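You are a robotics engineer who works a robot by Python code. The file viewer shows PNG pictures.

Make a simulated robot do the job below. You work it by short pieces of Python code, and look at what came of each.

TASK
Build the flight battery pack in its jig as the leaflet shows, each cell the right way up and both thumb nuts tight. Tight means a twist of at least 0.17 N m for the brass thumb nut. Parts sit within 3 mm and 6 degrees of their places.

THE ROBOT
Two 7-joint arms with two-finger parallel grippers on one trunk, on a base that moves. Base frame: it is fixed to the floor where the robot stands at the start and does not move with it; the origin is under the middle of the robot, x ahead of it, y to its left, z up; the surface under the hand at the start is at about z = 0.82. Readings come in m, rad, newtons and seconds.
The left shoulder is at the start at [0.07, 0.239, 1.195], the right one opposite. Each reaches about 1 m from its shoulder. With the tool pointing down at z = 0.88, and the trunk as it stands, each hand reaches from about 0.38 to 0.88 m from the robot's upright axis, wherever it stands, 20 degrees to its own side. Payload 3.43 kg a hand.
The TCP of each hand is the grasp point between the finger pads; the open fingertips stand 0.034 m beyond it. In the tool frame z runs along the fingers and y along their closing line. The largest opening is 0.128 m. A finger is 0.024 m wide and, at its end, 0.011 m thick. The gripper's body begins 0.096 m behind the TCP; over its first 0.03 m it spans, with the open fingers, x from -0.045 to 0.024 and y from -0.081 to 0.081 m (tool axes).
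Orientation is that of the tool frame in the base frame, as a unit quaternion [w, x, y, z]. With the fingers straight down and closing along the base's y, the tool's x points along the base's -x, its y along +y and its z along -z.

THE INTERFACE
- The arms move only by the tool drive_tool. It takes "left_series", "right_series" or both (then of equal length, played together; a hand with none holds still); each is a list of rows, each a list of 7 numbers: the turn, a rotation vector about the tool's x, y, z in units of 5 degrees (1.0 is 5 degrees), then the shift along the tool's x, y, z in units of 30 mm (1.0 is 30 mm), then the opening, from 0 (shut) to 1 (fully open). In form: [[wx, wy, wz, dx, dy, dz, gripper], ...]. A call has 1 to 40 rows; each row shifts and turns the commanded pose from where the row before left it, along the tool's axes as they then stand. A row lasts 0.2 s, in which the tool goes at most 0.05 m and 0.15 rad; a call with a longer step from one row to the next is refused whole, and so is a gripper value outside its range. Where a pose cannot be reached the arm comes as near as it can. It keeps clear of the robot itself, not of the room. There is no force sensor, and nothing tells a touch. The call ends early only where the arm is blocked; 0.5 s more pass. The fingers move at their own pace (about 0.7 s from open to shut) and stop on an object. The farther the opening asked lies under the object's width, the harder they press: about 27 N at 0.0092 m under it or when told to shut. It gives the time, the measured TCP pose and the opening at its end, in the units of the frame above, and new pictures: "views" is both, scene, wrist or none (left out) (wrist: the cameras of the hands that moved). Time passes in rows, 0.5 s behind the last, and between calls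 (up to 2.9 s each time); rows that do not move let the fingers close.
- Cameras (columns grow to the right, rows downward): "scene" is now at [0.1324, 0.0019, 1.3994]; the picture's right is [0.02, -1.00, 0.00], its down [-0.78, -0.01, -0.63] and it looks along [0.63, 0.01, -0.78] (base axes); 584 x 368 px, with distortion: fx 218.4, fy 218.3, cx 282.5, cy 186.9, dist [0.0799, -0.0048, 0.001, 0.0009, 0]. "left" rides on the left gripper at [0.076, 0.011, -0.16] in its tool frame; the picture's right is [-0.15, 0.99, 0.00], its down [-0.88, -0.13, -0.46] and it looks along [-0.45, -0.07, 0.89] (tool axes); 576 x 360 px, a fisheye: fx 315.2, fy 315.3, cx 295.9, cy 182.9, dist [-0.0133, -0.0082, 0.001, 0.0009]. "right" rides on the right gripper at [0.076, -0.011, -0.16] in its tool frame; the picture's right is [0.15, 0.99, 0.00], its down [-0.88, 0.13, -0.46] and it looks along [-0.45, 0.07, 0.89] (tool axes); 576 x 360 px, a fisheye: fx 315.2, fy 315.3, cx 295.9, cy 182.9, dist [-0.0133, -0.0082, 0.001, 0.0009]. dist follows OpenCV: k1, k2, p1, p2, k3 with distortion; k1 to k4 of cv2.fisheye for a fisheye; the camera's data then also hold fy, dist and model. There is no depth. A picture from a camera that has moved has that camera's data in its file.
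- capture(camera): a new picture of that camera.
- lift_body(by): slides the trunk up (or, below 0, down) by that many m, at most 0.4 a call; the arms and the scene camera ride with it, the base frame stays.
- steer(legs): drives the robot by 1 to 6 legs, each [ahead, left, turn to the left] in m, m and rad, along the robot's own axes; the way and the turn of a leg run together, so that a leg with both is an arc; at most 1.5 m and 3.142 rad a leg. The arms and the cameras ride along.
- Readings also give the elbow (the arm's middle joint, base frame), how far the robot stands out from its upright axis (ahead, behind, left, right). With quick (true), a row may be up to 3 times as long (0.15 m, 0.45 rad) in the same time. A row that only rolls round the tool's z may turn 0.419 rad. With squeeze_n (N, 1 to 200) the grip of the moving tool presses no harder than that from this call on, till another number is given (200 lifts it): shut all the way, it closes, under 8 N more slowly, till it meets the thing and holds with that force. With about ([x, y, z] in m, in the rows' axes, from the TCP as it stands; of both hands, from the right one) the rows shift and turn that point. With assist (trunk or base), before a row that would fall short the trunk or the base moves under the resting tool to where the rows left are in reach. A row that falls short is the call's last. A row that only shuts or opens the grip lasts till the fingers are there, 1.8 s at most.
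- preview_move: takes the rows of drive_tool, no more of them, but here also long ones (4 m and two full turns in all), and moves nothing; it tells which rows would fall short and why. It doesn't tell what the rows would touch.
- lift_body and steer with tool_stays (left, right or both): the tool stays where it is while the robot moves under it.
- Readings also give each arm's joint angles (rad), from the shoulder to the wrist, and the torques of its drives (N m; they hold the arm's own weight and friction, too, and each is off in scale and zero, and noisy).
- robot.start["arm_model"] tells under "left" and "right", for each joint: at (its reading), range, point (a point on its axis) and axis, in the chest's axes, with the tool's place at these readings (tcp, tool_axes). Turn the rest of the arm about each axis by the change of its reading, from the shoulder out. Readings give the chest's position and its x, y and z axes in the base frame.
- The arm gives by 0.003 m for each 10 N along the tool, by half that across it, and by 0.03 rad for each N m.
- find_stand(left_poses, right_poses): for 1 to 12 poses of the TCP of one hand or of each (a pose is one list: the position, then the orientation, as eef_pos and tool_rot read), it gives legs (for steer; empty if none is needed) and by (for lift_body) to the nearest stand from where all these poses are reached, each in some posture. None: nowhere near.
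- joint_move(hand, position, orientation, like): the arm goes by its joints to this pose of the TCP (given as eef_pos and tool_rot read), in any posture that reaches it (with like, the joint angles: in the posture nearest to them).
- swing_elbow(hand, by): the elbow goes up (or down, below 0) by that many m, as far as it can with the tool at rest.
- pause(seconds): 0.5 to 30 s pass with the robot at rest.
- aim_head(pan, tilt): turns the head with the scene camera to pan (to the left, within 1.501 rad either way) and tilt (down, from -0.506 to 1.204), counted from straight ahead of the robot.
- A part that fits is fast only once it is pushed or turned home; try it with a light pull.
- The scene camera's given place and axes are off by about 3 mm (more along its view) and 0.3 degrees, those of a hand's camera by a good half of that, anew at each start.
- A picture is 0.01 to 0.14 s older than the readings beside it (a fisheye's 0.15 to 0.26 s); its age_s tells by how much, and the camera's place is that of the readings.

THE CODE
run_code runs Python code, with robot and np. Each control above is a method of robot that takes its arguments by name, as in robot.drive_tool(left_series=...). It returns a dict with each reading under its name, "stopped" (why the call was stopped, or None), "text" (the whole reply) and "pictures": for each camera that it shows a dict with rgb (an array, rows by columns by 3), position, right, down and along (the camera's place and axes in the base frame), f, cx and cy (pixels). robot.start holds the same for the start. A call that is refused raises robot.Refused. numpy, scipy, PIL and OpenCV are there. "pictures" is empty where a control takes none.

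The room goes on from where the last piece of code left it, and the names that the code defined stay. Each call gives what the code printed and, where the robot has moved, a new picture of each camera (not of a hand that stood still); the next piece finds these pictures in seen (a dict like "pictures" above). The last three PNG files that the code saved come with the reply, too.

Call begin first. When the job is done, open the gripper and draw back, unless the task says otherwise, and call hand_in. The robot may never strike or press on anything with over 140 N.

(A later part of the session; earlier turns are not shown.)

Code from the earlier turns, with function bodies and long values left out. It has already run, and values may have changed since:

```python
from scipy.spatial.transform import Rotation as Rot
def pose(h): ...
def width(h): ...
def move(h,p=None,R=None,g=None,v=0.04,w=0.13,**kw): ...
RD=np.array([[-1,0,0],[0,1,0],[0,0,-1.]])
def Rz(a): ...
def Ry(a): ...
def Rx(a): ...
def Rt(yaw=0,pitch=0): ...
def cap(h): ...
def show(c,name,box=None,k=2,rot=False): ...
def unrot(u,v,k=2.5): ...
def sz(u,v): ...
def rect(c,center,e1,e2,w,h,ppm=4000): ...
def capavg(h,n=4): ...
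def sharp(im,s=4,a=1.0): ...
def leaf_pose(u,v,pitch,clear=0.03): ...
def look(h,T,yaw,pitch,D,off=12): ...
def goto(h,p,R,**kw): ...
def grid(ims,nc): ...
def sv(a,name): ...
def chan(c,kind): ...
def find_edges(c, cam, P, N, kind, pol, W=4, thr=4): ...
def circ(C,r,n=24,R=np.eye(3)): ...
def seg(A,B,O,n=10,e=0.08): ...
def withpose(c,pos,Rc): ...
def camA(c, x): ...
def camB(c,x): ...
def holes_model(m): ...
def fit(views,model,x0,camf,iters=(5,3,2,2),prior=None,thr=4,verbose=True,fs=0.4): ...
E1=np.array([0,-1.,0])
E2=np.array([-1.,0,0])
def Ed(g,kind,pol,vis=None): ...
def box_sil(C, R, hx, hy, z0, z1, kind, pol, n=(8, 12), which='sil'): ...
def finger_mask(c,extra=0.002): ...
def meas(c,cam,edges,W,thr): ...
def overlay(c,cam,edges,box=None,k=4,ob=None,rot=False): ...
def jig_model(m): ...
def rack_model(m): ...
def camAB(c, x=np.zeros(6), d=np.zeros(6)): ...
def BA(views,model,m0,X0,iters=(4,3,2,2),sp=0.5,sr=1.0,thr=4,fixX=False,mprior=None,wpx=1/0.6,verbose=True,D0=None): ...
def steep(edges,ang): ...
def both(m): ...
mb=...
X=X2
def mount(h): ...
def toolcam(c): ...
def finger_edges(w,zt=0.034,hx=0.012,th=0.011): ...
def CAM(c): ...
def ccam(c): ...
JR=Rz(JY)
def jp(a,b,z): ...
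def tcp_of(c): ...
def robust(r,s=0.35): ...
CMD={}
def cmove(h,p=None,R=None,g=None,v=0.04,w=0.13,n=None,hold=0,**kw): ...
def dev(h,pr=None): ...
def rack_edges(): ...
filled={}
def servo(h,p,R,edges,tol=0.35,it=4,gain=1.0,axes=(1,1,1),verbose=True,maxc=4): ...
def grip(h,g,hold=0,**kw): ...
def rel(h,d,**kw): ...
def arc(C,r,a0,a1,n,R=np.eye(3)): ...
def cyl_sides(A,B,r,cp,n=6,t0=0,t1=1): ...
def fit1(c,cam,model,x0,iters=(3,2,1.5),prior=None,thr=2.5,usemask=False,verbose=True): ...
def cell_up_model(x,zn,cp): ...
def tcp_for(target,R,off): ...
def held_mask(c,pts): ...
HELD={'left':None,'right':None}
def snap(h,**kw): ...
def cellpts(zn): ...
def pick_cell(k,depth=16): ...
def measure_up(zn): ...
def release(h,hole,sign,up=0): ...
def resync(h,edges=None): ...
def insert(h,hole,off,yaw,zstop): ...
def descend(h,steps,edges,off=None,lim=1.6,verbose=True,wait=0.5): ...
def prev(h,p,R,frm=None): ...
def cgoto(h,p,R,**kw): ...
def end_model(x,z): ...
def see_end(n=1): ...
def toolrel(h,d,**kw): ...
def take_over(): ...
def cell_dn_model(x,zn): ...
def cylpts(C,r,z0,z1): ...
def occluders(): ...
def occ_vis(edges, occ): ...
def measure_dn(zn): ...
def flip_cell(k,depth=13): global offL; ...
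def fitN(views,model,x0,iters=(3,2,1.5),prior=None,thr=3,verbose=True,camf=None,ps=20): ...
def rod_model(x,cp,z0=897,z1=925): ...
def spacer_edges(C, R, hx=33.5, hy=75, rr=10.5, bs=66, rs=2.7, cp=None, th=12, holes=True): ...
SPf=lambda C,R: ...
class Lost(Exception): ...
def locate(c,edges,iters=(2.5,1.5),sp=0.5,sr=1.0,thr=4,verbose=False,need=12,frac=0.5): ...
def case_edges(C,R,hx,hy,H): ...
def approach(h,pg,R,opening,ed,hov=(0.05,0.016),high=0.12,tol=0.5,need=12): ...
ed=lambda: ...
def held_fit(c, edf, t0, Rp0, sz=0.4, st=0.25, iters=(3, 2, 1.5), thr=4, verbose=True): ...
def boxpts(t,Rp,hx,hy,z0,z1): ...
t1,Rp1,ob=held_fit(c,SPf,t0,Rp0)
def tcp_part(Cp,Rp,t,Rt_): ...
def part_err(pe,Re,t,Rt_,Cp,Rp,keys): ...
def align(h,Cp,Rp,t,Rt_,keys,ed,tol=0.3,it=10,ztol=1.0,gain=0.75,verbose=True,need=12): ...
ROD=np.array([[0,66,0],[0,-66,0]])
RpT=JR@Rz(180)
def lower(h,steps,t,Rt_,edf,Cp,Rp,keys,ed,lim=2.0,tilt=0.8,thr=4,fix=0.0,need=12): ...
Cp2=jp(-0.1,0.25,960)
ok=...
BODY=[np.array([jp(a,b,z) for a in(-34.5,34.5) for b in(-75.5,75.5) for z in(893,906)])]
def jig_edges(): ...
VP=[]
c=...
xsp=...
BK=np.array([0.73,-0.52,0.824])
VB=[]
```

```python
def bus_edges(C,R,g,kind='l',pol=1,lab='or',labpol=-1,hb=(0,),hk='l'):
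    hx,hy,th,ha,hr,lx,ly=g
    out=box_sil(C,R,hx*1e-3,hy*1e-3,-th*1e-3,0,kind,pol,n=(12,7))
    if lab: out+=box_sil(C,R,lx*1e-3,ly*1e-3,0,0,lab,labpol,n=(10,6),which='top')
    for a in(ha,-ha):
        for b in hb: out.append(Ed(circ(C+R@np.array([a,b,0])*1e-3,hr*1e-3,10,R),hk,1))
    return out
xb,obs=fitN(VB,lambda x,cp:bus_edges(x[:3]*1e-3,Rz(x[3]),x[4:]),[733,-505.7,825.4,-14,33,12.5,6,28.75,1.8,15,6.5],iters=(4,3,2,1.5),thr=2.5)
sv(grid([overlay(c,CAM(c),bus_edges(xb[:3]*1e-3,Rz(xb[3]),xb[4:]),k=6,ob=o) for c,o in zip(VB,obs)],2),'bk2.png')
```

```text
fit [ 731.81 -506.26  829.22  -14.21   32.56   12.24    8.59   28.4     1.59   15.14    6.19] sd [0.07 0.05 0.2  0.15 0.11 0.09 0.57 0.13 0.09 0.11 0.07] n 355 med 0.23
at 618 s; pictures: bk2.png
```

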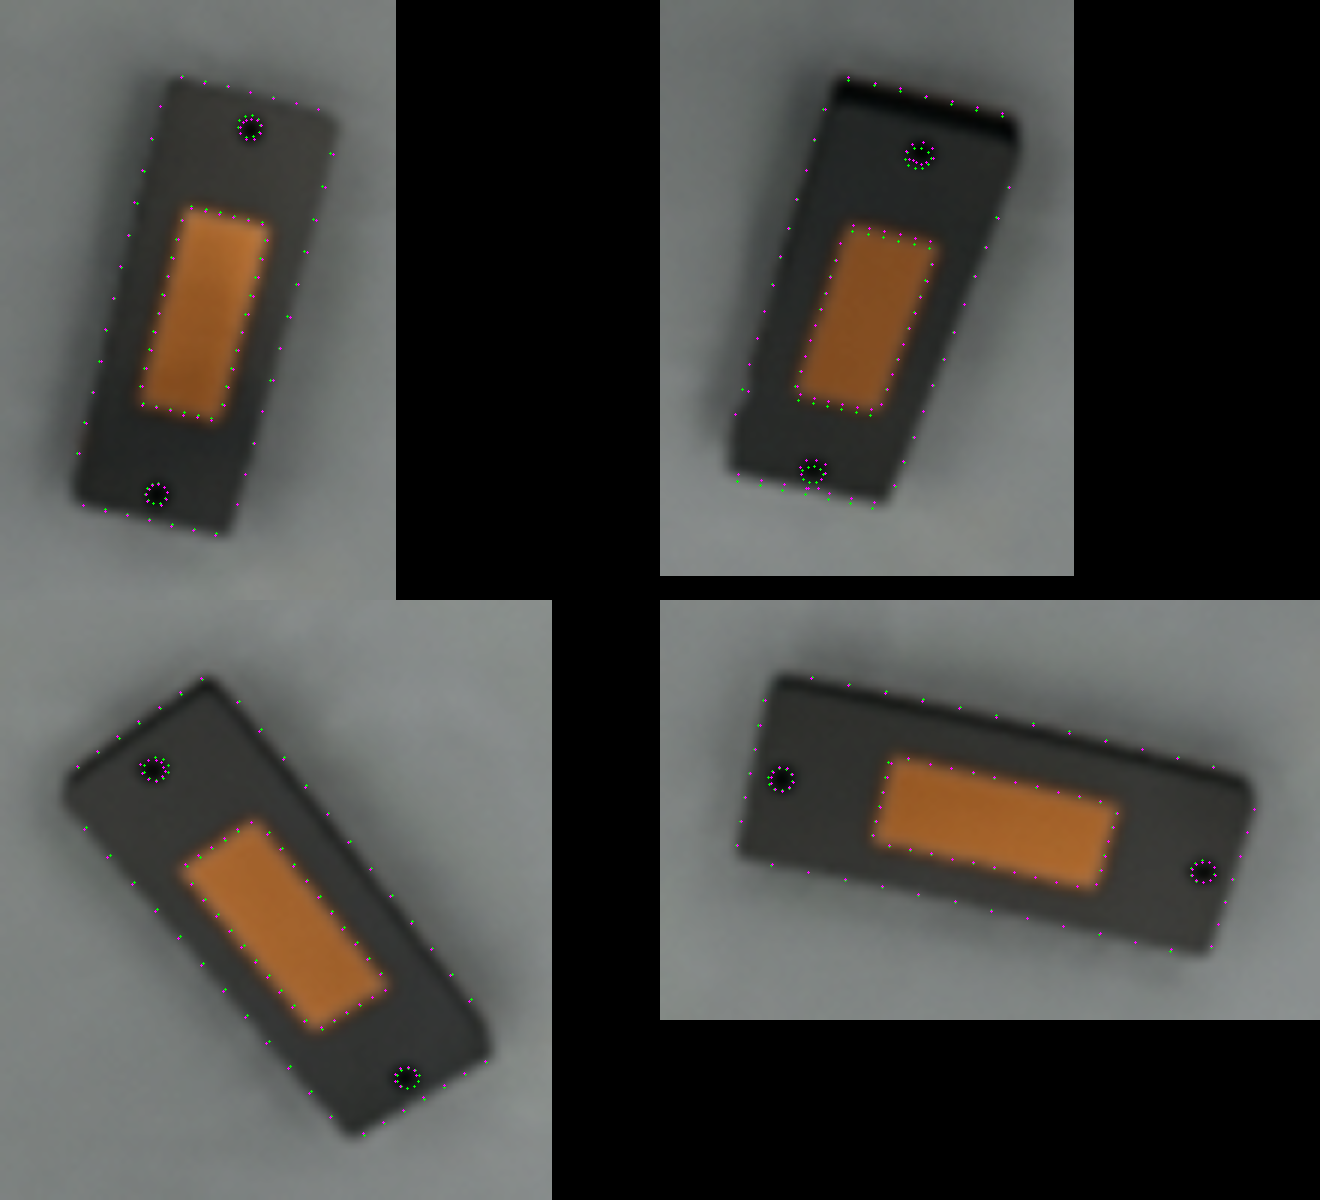

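```python
for yaw,pitch,D in [(-100,30,0.25),(-100,-25,0.25),(-170,15,0.25)]:
    p,R=look('right',BK+[0,0.014,0],yaw,pitch,D)
    if cgoto('right',p,R,g=1.0): VB.append(snap('right'))
def pBA(views,model,m0,mprior=None,iters=(3,2,1.5),thr=2.5):
    m0=np.array(m0,float)
    m,_,Dv,obs=BA(views,model,m0,X,iters=iters,fixX=True,thr=thr,mprior=lambda m:np.r_[(m-m0)/20,mprior(m) if mprior else []])
    for c,d in zip(views,Dv): c['d']=d
    return m,obs
xb,obs=pBA(VB,lambda x:bus_edges(x[:3]*1e-3,Rz(x[3]),x[4:]),xb)
print(np.round([c['d'] for c in VB],1)); print('bottom',xb[2]-xb[6])
```

```text
m [ 731.63 -506.23  828.75  -14.32   32.71   12.38    7.59   28.4     1.55   15.24    6.28]
sd [0.23 0.24 0.51 0.1  0.09 0.06 0.24 0.09 0.05 0.07 0.05]
med [0.13, 0.1, 0.09, 0.11, 0.14, 0.17, 0.07] [88, 87, 88, 90, 90, 90, 88]
[[-0.4 -0.1 -0.  -0.1  0.4 -0. ]
 [ 0.1 -0.2  0.3 -0.2 -0.4 -0.1]
 [ 0.   0.3 -0.1  0.3 -0.1 -0. ]
 [-0.2  0.2  0.3  0.1  0.2 -0.1]
 [-0.  -0.4 -0.1 -0.2  0.1  0.1]
 [ 0.2  0.2 -0.3  0.1 -0.2 -0. ]
 [ 0.3  0.   0.   0.  -0.2  0.1]]
bottom 821.1590670555952
at 626 s; pictures: scene, right
```

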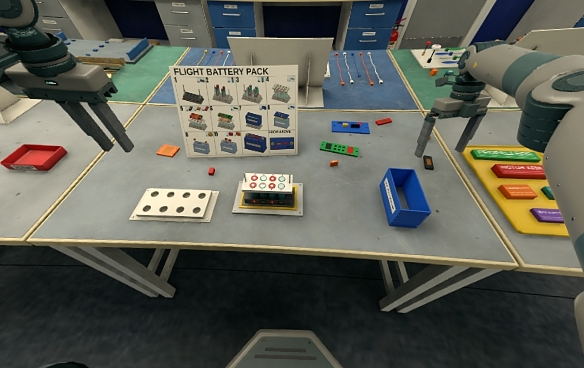

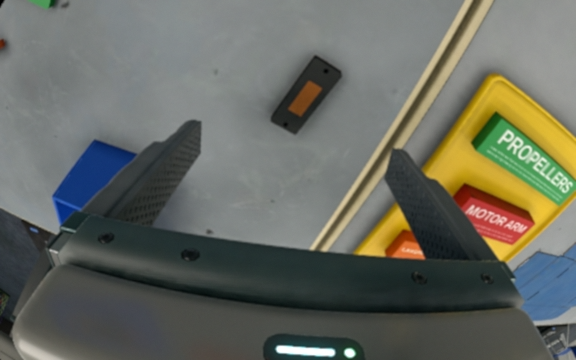

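```python
def pick(h,C0,R0p,edf,yaw,opening,ztip,wexp,hov=(0.05,0.018),high=0.10,shift=(0,0,0),thr=4,lift=120,need=12):
    R=Rt(yaw,0); pg=np.array([C0[0],C0[1],ztip+0.034])+np.array(shift)
    c,pe,Re=approach(h,pg,R,opening,lambda:edf(C0,R0p),hov=hov,high=high,need=need)
    assert np.abs(pe-pg).max()<0.0022
    t0=(C0-pe)@Re; Rp0=Re.T@R0p
    w=grip(h,0,hold=3); print(' width',w,'t0',np.round(t0*1e3,2)); assert abs(w*1e3-wexp)<3
    c=snap(h); z2=(C0-tcp_of(c)[0])@Re; t0[2]=(2*t0[2]+z2[2])/3; t0[1]=0 if abs(t0[1])<0.003 else t0[1]
    held_fit(c,edf,t0,Rp0,thr=thr)
    rel(h,(0,0,15),v=0.006); rel(h,(0,0,lift-15),v=0.03)
    c=snap(h); t1,Rp1,ob=held_fit(c,edf,t0,Rp0,thr=thr); print(' in hand',np.round(t1*1e3,2),'w',width(h))
    return t1,Rp1,c,ob
BKf=lambda C,R:bus_edges(C,R,xb[4:])
C0,R0p=xb[:3]*1e-3,Rz(xb[3]); resync('right')
t1,Rp1,c,ob=pick('right',C0,R0p,BKf,xb[3]-90,80,C0[2]-0.0062,65.5,thr=2.5)
sv(overlay(c,toolcam(c),BKf(t1,Rp1),k=8,ob=ob),'bk3.png')
```

```text
hover 0.05 err [ 0.35 -0.23 -1.15] [-0.08  0.29 -0.25] d [-0.5 -0.2  0.3 -0.3  0.5 -0.1] n 90
 hover 0.018 err [0.05 0.2  0.36] [ 0.36  0.   -0.19] d [ 0.3 -0.8  0.2 -0.8 -0.2  0.1] n 90
 down err [ 0.17 -0.27 -1.2 ] [ 0.42  0.07 -0.22]
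 width 0.0657 t0 [ 0.04 -0.16 26.6 ]
 fit [-0.08  0.05  0.24  0.02  0.03 -0.04] n 76 / 128 med 0.11
 fit [-0.13  0.07  0.21  0.    0.04  0.13] n 67 / 128 med 0.15
 in hand [-0.09  0.07 26.74] w 0.0657
at 645 s; pictures: scene, right, bk3.png
```

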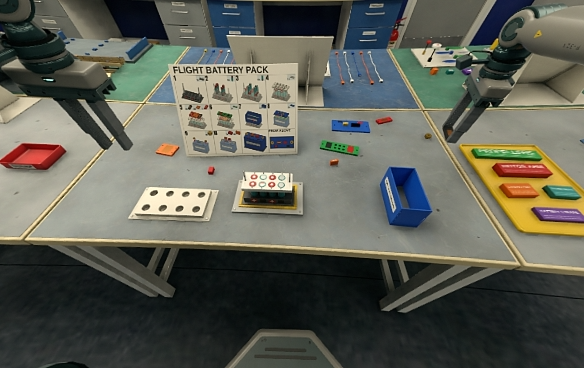

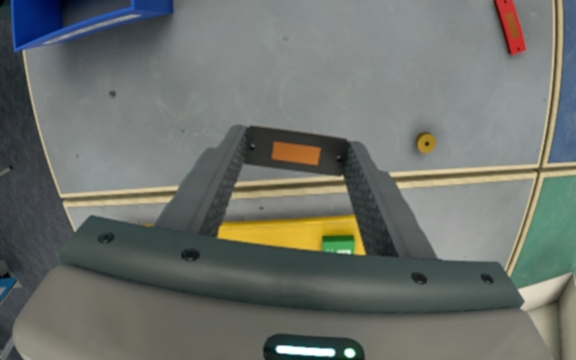

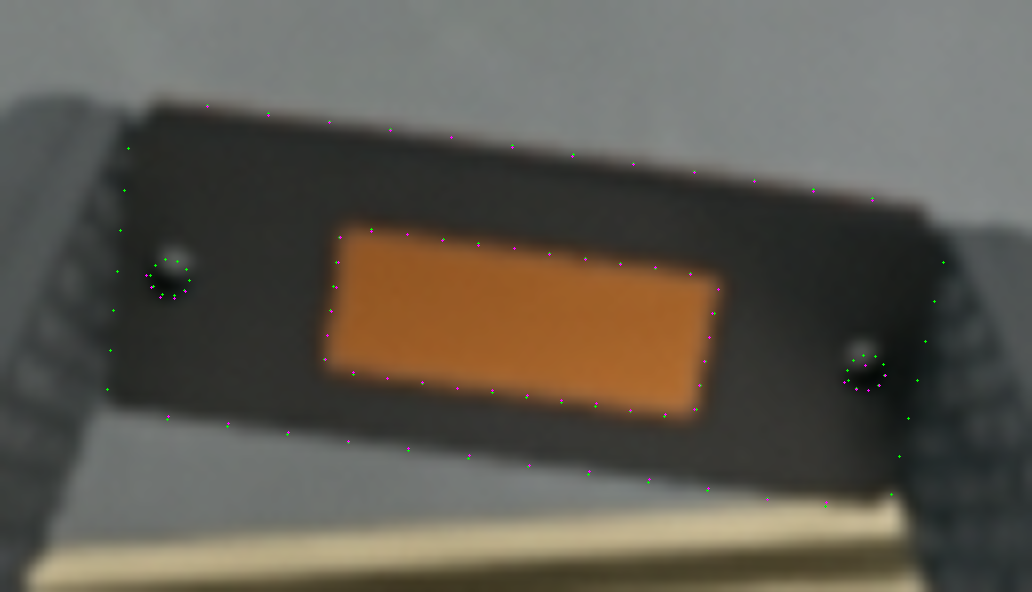

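```python
def sp_model(x):
    C=jp(*x[:3]);R=JR@Rz(x[3]); out=box_sil(C,R,x[4]*1e-3,x[5]*1e-3,-0.012,0,'l',-1,which='top')
    for (i,j),sg in sorted(filled.items()):
        out.append(Ed(circ(C+R@np.array([(j-.5)*28,(1.5-i)*28,0])*1e-3,x[6]*1e-3,16),'min',1))
    return out
JE=jig_edges()
SPJ,obs=pBA(VP,lambda x:sp_model(x)+JE,list(xsp)+[10.5],iters=(2,1.5),thr=4)
def spp(a,b,z): return jp(*SPJ[:3])+JR@Rz(SPJ[3])@np.array([a,b,0])*1e-3+[0,0,(z-SPJ[2])*1e-3]
SR=JR@Rz(SPJ[3]); PLATES=[]
def top_edges(): return jig_edges()+steep(occ_vis(sp_model(SPJ),PLATES+[cylpts(jp(0,b,0),0.004,0.906,0.945) for b in(66,-66)]),50)
HELD['right']=boxpts(t1,Rp1,34,13.5,-9,1)
Cp=spp(0,-42,926.5); RpT=SR.copy()
p,R=tcp_part(Cp,RpT,t1,Rp1); print(p,Rot.from_matrix(R@RD.T).as_euler('zyx',degrees=True))
PIN=np.array([[28.5,0,0],[-28.5,0,0]])
def carry(h,p,R,ed,via=None,zsafe=1.03):
    assert cgoto(h,np.r_[CMD[h][0][:2],max(zsafe,CMD[h][0][2])],CMD[h][1])
    for v_ in (via or []): assert cgoto(h,v_[0],v_[1],v=0.035,w=0.11)
    assert cgoto(h,np.r_[p[:2],max(zsafe,p[2]+0.02)],R,v=0.035,w=0.11)
    c=snap(h); CMD[h]=locate(c,ed(),verbose=True); cmove(h,p+[0,0,0.008],R,v=0.015)
    c=snap(h); CMD[h]=locate(c,ed(),verbose=True); cmove(h,p,R,v=0.005)
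carry('right',p,R,top_edges)
good,c,pe,Re,E=align('right',Cp,RpT,t1,Rp1,PIN,top_edges,tol=0.25,verbose=2)
sv(overlay(c,CAM(c),top_edges(),k=4,ob=c['ob'],box=(170,0,440,260)),'bk4.png')
```

```text
m [ -0.25   0.38 905.3    0.24  33.2   74.19  10.65]
sd [0.08 0.11 0.23 0.06 0.06 0.1  0.03]
med [0.12, 0.13, 0.17, 0.11, 0.13] [224, 202, 193, 198, 219]
[0.5605 0.0178 0.9532] [-91.8307   0.1533   0.3569]
 locate [-0.43 -0.18 -0.1  -0.25  0.34  0.15] 188 of 188 med 0.11
 locate [-0.06  0.39  0.42  0.17 -0.35 -0.29] 152 of 153 med 0.14
  align 0 [[0.06, -0.4, 0.61], [0.06, -0.06, 0.87]] n 148 d [-0.1  0.5  0.2  0.3 -0.6 -0.2]
  align 1 [[0.05, -0.19, -0.4], [0.05, -0.29, -0.59]] n 146 d [ 0.3  0.1  0.6 -0.2 -0.7 -0.1]
  align 2 [[0.05, -0.2, -0.39], [0.05, -0.3, -0.58]] n 146 d [ 0.3  0.   0.6 -0.2 -0.7 -0.1]
  align 3 [[0.22, 0.91, 0.68], [0.23, 0.8, 1.06]] n 144 d [-0.5  0.1 -0.   0.1  0.2  0. ]
  align 4 [[-0.74, -0.47, -0.27], [-0.74, -0.15, -0.36]] n 145 d [ 0.4  0.2  0.2  0.  -0.6 -0.3]
  align 5 [[0.38, -0.27, -0.43], [0.38, -0.35, -0.4]] n 146 d [-0.8  0.   0.7 -0.3  0.   0. ]
  align 6 [[0.33, 0.86, -0.06], [0.33, 0.78, -0.05]] n 144 d [-0.3  0.  -0.  -0.  -0.2  0.2]
  align 7 [[0.48, -0.29, -0.04], [0.48, -0.4, -0.08]] n 147 d [-0.4  0.3 -0.3  0.2  0.1  0.1]
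  align 8 [[-0.44, -0.38, 0.81], [-0.44, -0.49, 0.87]] n 147 d [-0.8  0.4 -0.1  0.3  0.1  0. ]
  align 9 [[-0.32, 0.3, -0.25], [-0.32, 0.69, -0.22]] n 144 d [-0.1  0.7 -0.   0.5 -0.2 -0. ]
  align 10 [[-0.17, -0.53, -0.21], [-0.17, -0.65, -0.12]] n 146 d [ 0.2  0.3 -0.1  0.2 -0.3  0.1]
at 664 s; pictures: scene, right, bk4.png
```

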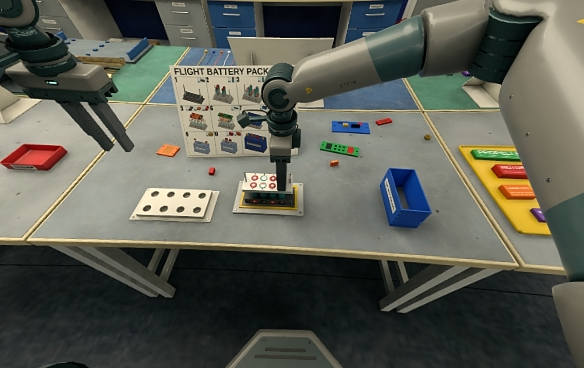

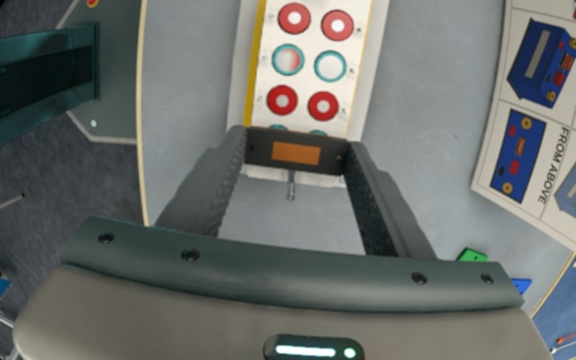

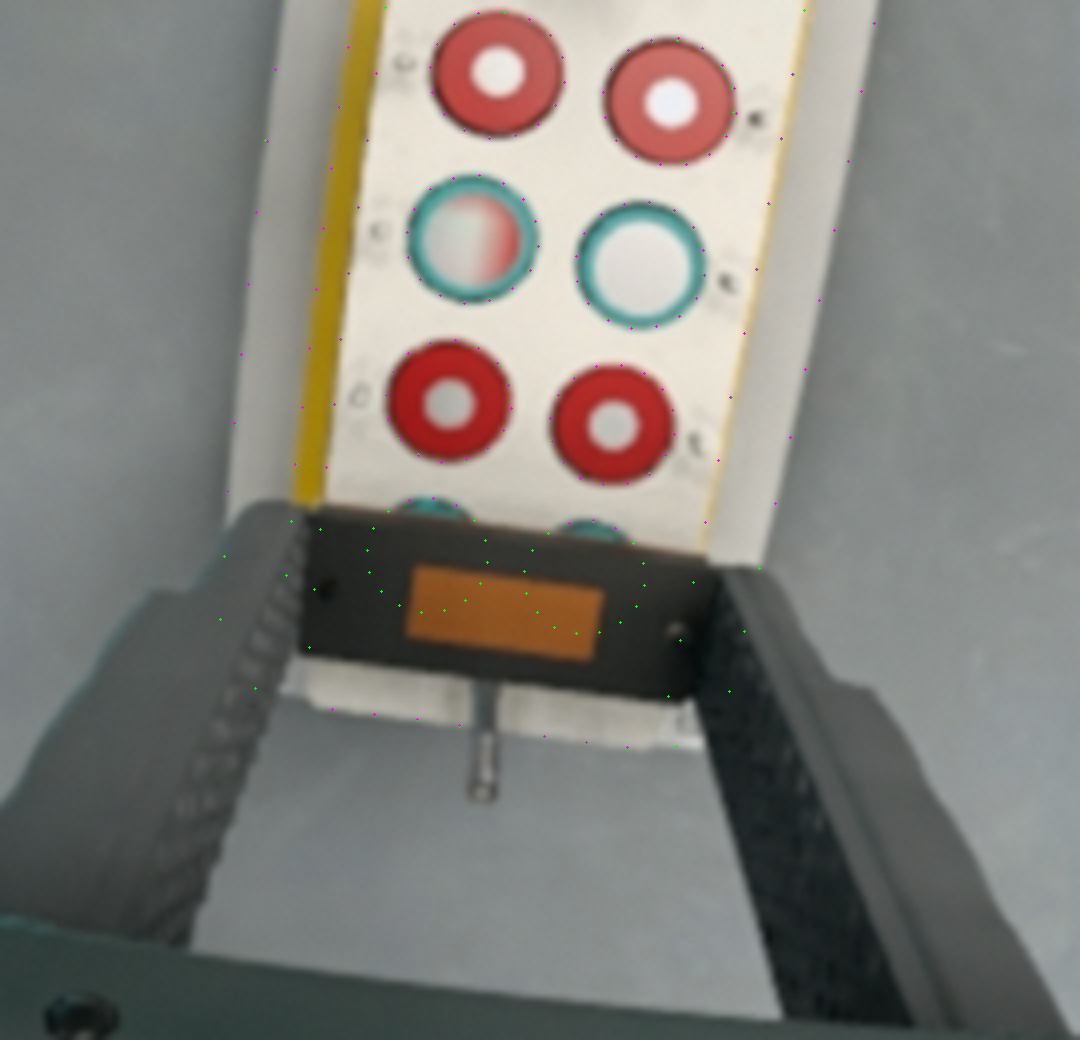

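```python
ok,c,pe,Re=lower('right',[2,1.5,1.5,1.5,2,2,2,1.5,1.5],t1,Rp1,BKf,Cp,RpT,PIN,top_edges,lim=1.9,tilt=3,thr=2.5,fix=0.5)
show(c,'bk4.png',(200,60,400,220),6)
```

```text
down 2 lag z -0.5 z 923.8 xy [[-0.25, 0.44], [-0.25, 0.36]] slip [-0.2  0.   0.7] tilt [0.5 1.3 0.3] w 0.0657
  down 1.5 lag z 0.2 z 923.0 xy [[-0.02, 0.37], [-0.01, 0.26]] slip [-0.2 -0.   0.6] tilt [0.4 1.3 0.3] w 0.0657
  down 1.5 lag z -1.3 z 920.0 xy [[-0.8, 0.21], [-0.8, 0.11]] slip [-0.3  0.   0.8] tilt [ 0.3  1.4 -0. ] w 0.0657
  down 1.5 lag z -0.7 z 919.2 xy [[0.18, 0.22], [0.18, 0.14]] slip [-0.3 -0.   0.7] tilt [0.5 1.1 0.3] w 0.0657
  down 2 lag z 0.4 z 918.2 xy [[-0.59, 0.2], [-0.59, 0.11]] slip [-0.3  0.   0.8] tilt [-0.1  1.  -0.2] w 0.0657
  down 2 lag z 0.3 z 916.1 xy [[0.4, 0.17], [0.4, 0.08]] slip [-0.3  0.1  0.9] tilt [ 0.   1.1 -0.1] w 0.0657
  down 2 lag z 1.0 z 914.8 xy [[-0.08, 0.25], [-0.07, 0.07]] slip [-0.3  0.   0.9] tilt [ 0.2  1.2 -0. ] w 0.0657
  down 1.5 lag z 2.4 z 914.8 xy [[0.26, 0.33], [0.26, 0.14]] slip [-0.3  0.1  1. ] tilt [0.3 1.2 0.1] w 0.0657
at 673 s; pictures: scene, right, bk4.png
```

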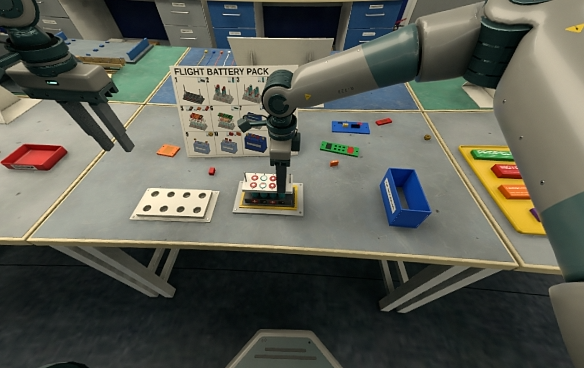

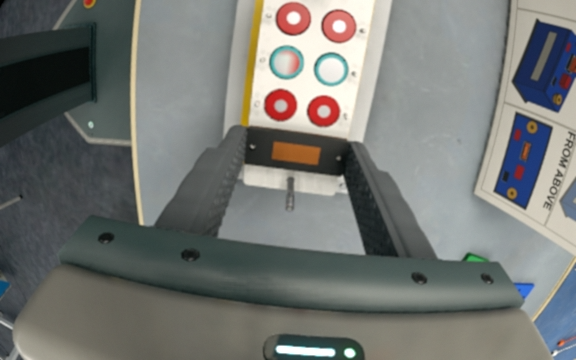

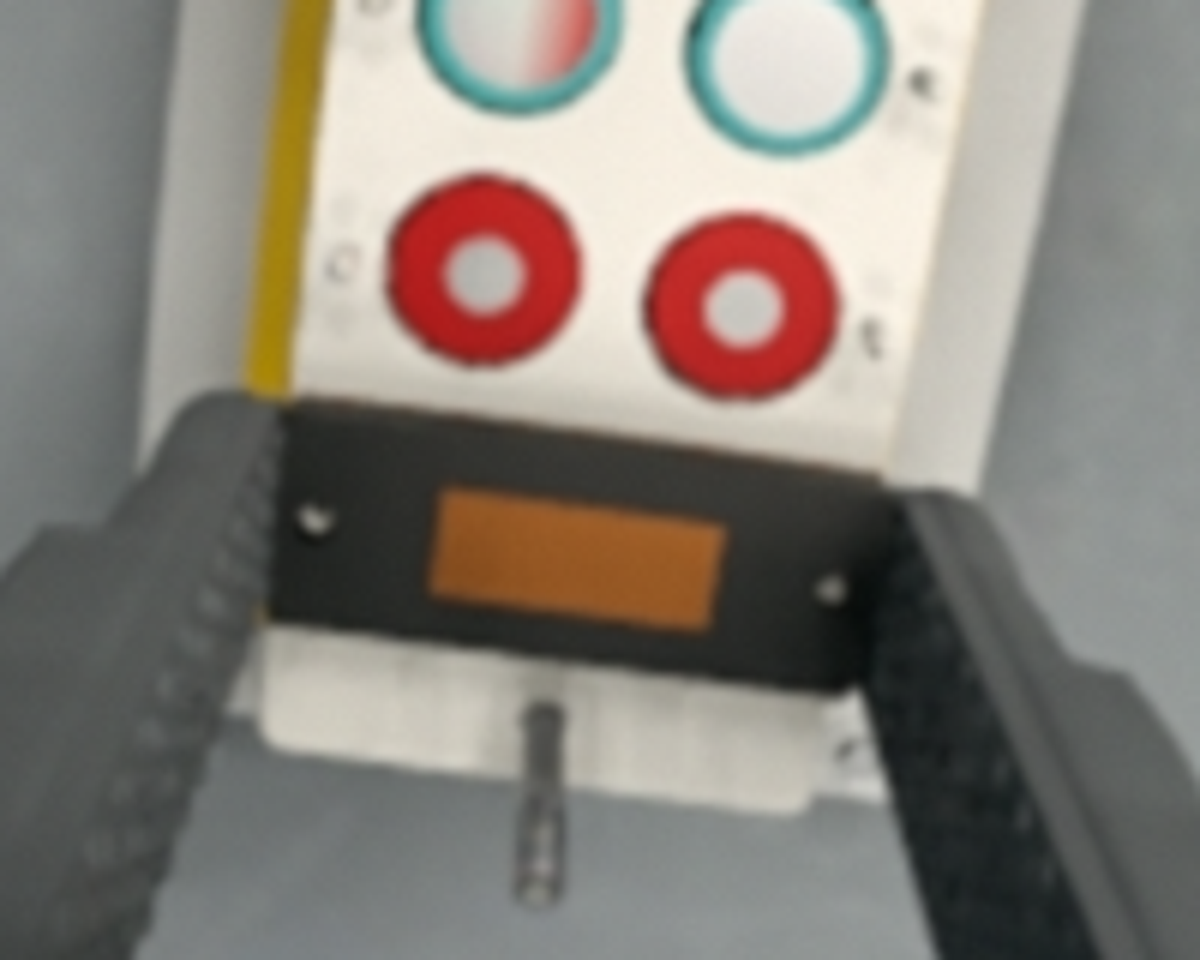

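```python
def let_go(h,opening,up=1.5,z=1.03):
    rel(h,(0,0,up)); grip(h,opening/128,hold=2); HELD[h]=None
    rel(h,(0,0,25),v=0.01); cmove(h,np.r_[CMD[h][0][:2],max(z,CMD[h][0][2])])
let_go('right',80)
PLATES.append(np.array([spp(a,b,z) for a in(-34,34) for b in(-55.5,-28.5) for z in(905,915)]))
c=resync('right',top_edges); 
xk,_=fitN([c],lambda x,cp:BKf(spp(x[0],x[1],914.3),SR@Rz(x[2])),[0,-42,0],thr=2.5)
assert cgoto('right',[0.6,-0.25,1.08],Rt(-45,0))
OR=np.array([0.78,0.46,0.828]); resync('left')
VO=[]
assert cgoto('left',[0.66,0.47,1.02],Rt(0,0),g=1.0)
for yaw,pitch,D in [(0,5,0.28),(0,28,0.25),(45,20,0.25),(-30,20,0.25),(90,20,0.25),(90,0,0.26)]:
    p,R=look('left',OR,yaw,pitch,D); print(p)
    if cgoto('left',p,R): VO.append(snap('left'))
sv(grid([rect(ccam(c),OR,E1,E2,0.11,0.11,5000) for c in VO],3),'or.png')
```

```text
fit [  0.2  -41.96   0.33] sd [0.13 0.1  0.45] n 70 med 0.12
[0.7878 0.463  0.943 ]
[0.7615 0.4615 0.9139]
[0.7745 0.4566 0.9157]
[0.7753 0.4645 0.9157]
NOT DONE left [0.7753 0.4645 0.9157] left hand would fall short: row 8, 9 (row 8: joint 7 at its end (1 is at the shoulder); short by 0.001 m and 0.14 rad; another posture of the arm reaches the last pose; with assist the robot looks for a place from which the rows are in reach)
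[0.7785 0.4537 0.9157]
[0.778  0.4819 0.9223]
at 691 s; pictures: scene, right, left, or.png
```

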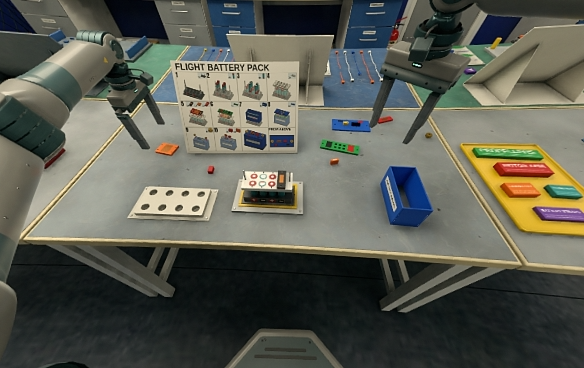

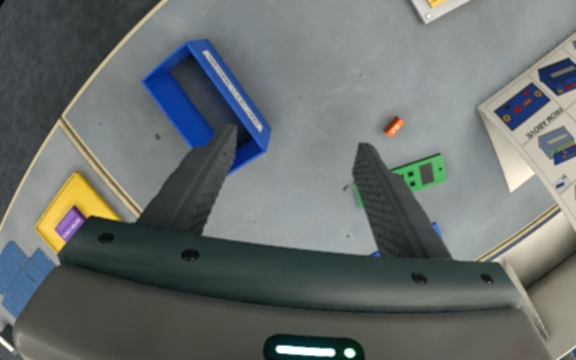

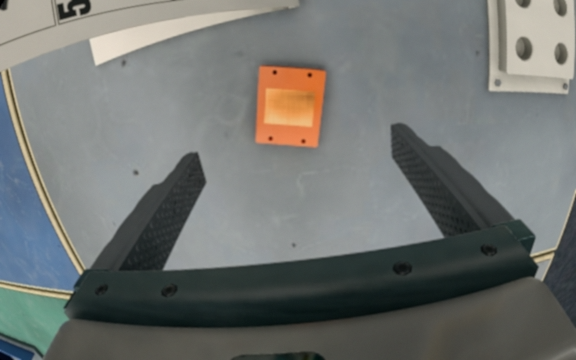

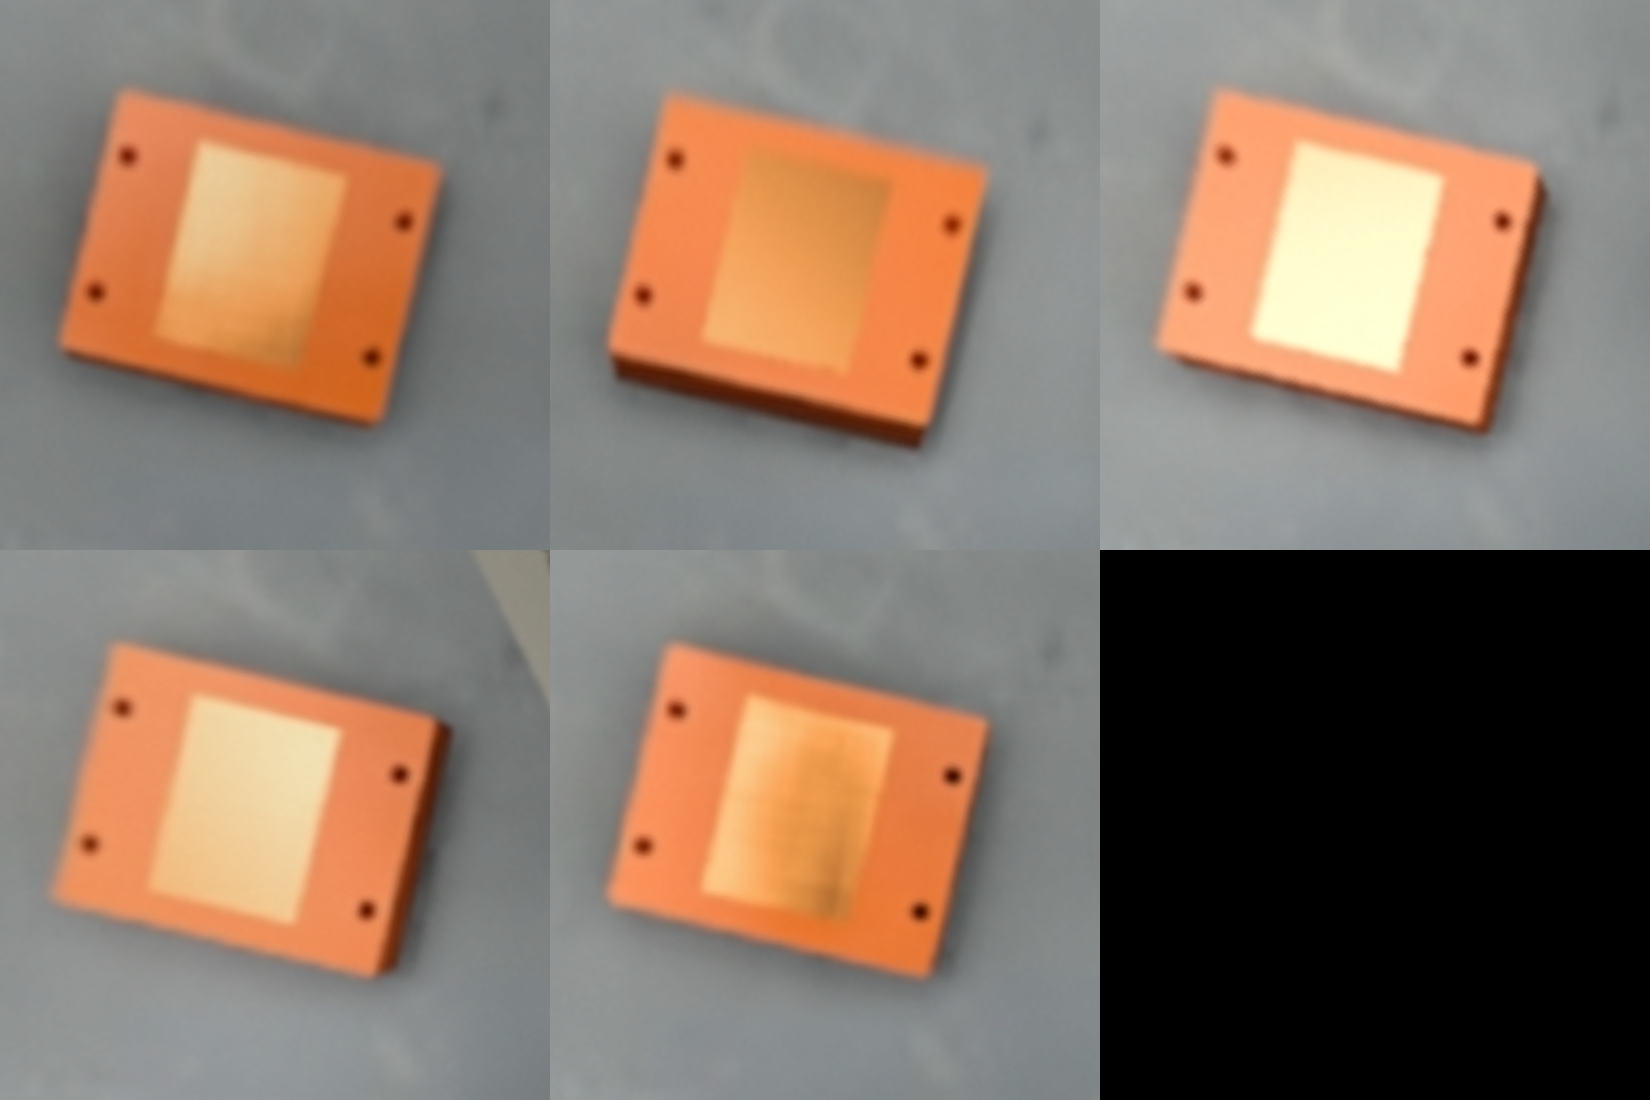

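```python
def or_edges(C,R,g):
    hx,hy,th,ha,hr=g
    out=box_sil(C,R,hx*1e-3,hy*1e-3,0,0,'r',-1,n=(12,12),which='top')
    out+=box_sil(C,R,hx*1e-3,hy*1e-3,0,0,'or',-1,n=(12,12),which='far')
    for a in(ha,-ha):
        for b in(14,-14): out.append(Ed(circ(C+R@np.array([a,b,0])*1e-3,hr*1e-3,12,R),'r',1))
    return out
xo,obs=pBA(VO,lambda x:or_edges(x[:3]*1e-3,Rz(x[3]),x[4:]),[783.8,465,828.5,76.6,33,26.5,8,28.4,1.6],thr=3)
ORf=lambda C,R:or_edges(C,R,xo[4:])
sv(grid([overlay(c,CAM(c),ORf(xo[:3]*1e-3,Rz(xo[3])),k=5,ob=o) for c,o in zip(VO,obs)],3),'or2.png')
rel('left',(-20,10,50)); 
R=Rt(xo[3]-90,0); assert cgoto('left',[xo[0]*1e-3-0.02,xo[1]*1e-3+0.01,0.96],R)
print(prev('left',np.r_[xo[:2]*1e-3,0.856],R))
```

```text
m [783.14 465.28 828.26  76.62  33.15  26.64   8.    28.36   1.52]
sd [ 0.31  0.29  0.58  0.07  0.09  0.07 20.    0.08  0.04]
med [0.08, 0.1, 0.1, 0.08, 0.09] [132, 132, 120, 132, 132]
NOT DONE left [np.float64(0.763138881247034), np.float64(0.4752750536280872), 0.96] left hand would fall short: row 12, 13 (row 12: joint 7 at its end (1 is at the shoulder); short by 0.001 m and 0.105 rad; another posture of the arm reaches the last pose; with assist the robot looks for a place from which the rows are in reach)
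Traceback (most recent call last):
  File "code63", line 13, in <module>
    R=Rt(xo[3]-90,0); assert cgoto('left',[xo[0]*1e-3-0.02,xo[1]*1e-3+0.01,0.96],R)
                             ~~~~~^^^^^^^^^^^^^^^^^^^^^^^^^^^^^^^^^^^^^^^^^^^^^^^^^
AssertionError
at 692 s; pictures: scene, left, or2.png
```

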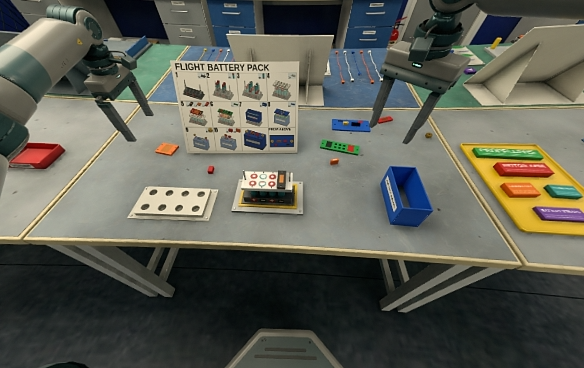

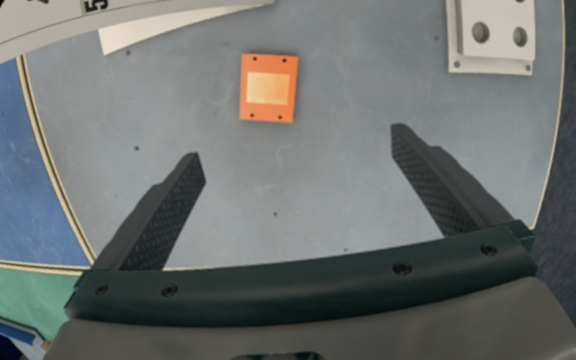

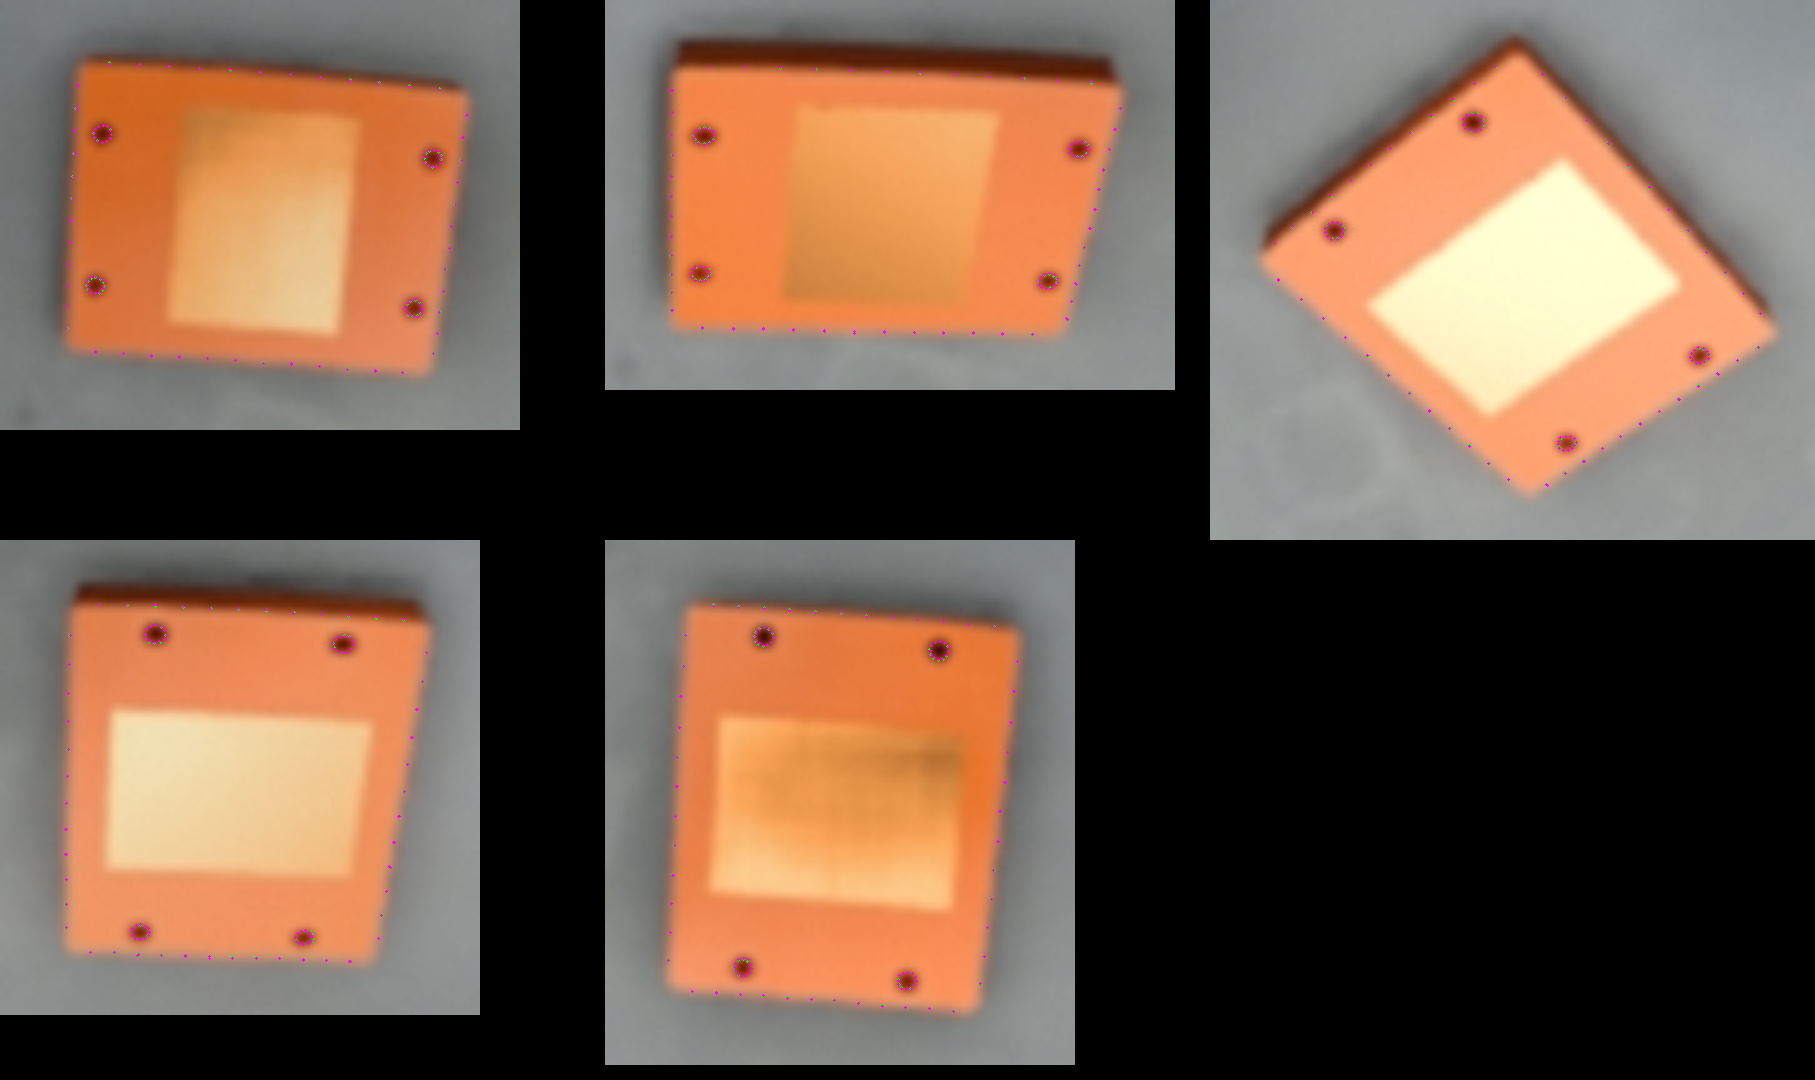

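```python
C0,R0p=xo[:3]*1e-3,Rz(xo[3]); yaw=xo[3]+90
assert cgoto('left',[0.755,0.49,0.96],Rt(yaw,0),g=80/128)
print(prev('left',np.r_[xo[:2]*1e-3,0.856],Rt(yaw,0)))
resync('left')
t1,Rp1,c,ob=pick('left',C0,R0p,ORf,yaw,80,C0[2]-0.006,65.5,thr=3,hov=(0.045,0.018),high=0.07,lift=70)
sv(overlay(c,toolcam(c),ORf(t1,Rp1),k=8,ob=ob),'or3.png')
```

```text
every row is in reach
 hover 0.045 err [-0.18  0.01 -0.32] [-0.1  -0.22 -0.02] d [ 0.5  0.3  0.4  0.4 -0.4  0. ] n 132
 hover 0.018 err [-0.06  0.24 -0.29] [-0.1  -0.12 -0.07] d [ 0.9  0.4  0.3  0.3 -0.6 -0.3] n 132
 down err [-0.59  0.71  0.18] [-0.1  -0.07 -0.03]
 width 0.0655 t0 [ 0.69  0.52 28.18]
 fit [0.15 0.1  0.2  0.01 0.   0.08] n 99 / 144 med 0.15
 fit [ 0.12  0.09  0.09 -0.   -0.01  0.05] n 100 / 144 med 0.16
 in hand [ 0.81  0.09 28.26] w 0.0655
at 710 s; pictures: scene, left, or3.png
```

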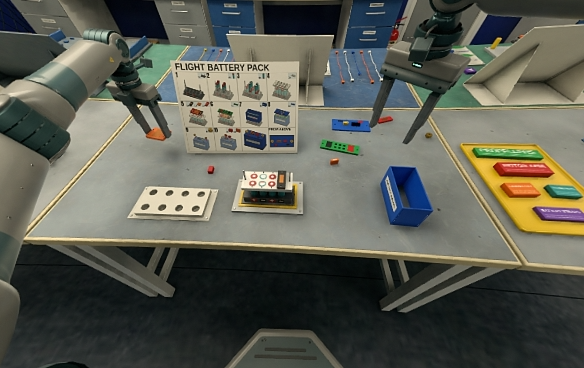

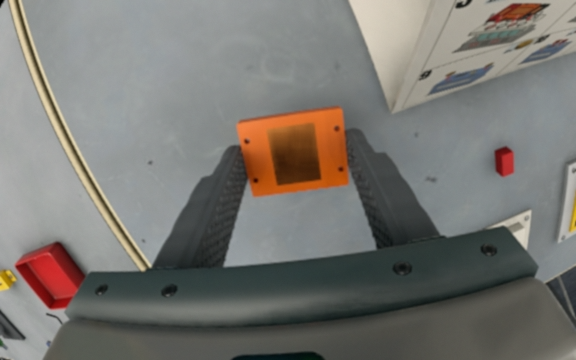

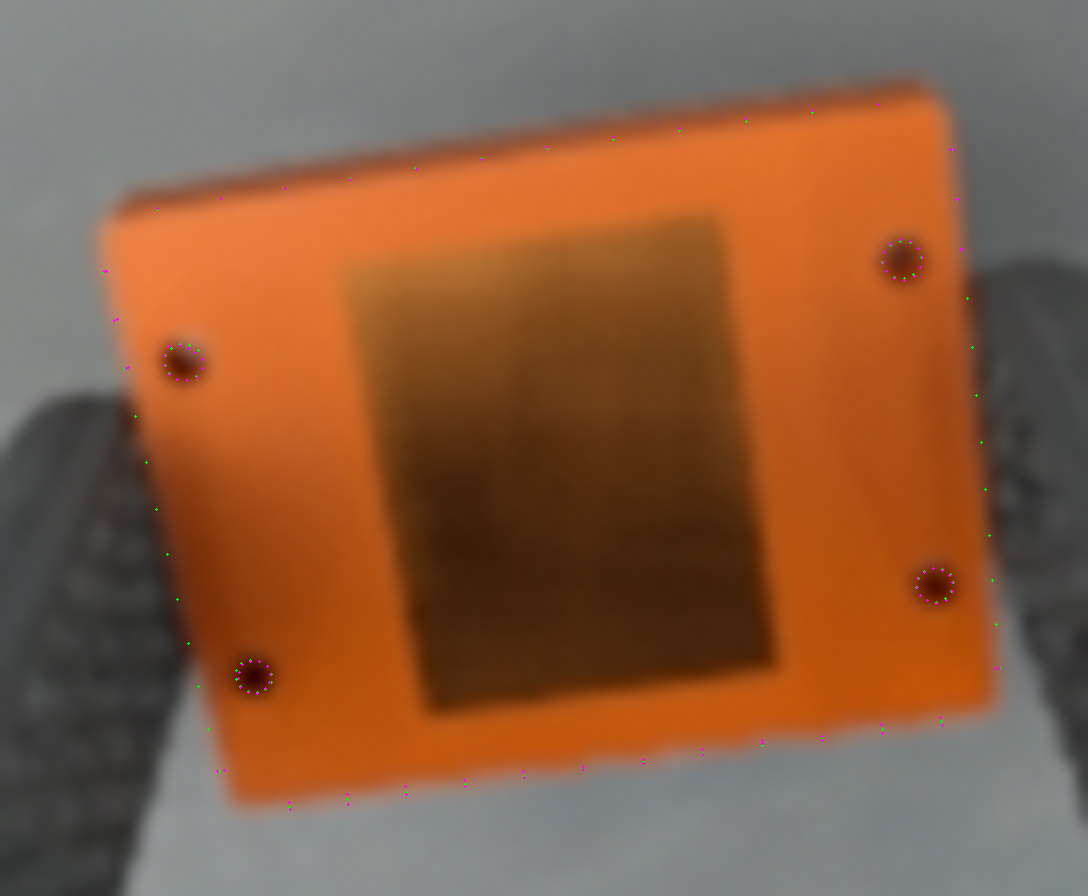

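```python
HELD['left']=boxpts(t1,Rp1,34,28,-9,1)
assert cgoto('left',[0.62,0.47,1.03],CMD['left'][1])
Cp=spp(0,0,926.5); RpT=SR.copy(); p,R=tcp_part(Cp,RpT,t1,Rp1); print(p,Rot.from_matrix(R@RD.T).as_euler('zyx',degrees=True))
PIN4=np.array([[28.5,14,0],[-28.5,-14,0]])
carry('left',p,R,top_edges)
good,c,pe,Re,E=align('left',Cp,RpT,t1,Rp1,PIN4,top_edges,tol=0.35,it=6,verbose=2)
sv(overlay(c,CAM(c),top_edges(),k=4,ob=c['ob'],box=(170,0,440,260)),'or4.png')
```

```text
[0.5619 0.0607 0.9548] [88.2692  0.0754 -0.1051]
 locate [-0.14  0.36 -0.22  0.62  0.19  0.15] 72 of 72 med 0.14
 locate [-0.28  0.05  0.47  0.58  0.21  0.07] 69 of 71 med 0.14
  align 0 [[-0.07, -0.8, 0.18], [0.04, -1.02, 0.28]] n 72 d [ 0.4 -0.5 -0.3 -0.4 -0.6  0.1]
  align 1 [[-0.1, 0.08, 0.13], [0.01, -0.13, 0.22]] n 71 d [ 0.4 -0.1 -0.3  0.1 -0.6  0.1]
at 721 s; pictures: scene, left, or4.png
```

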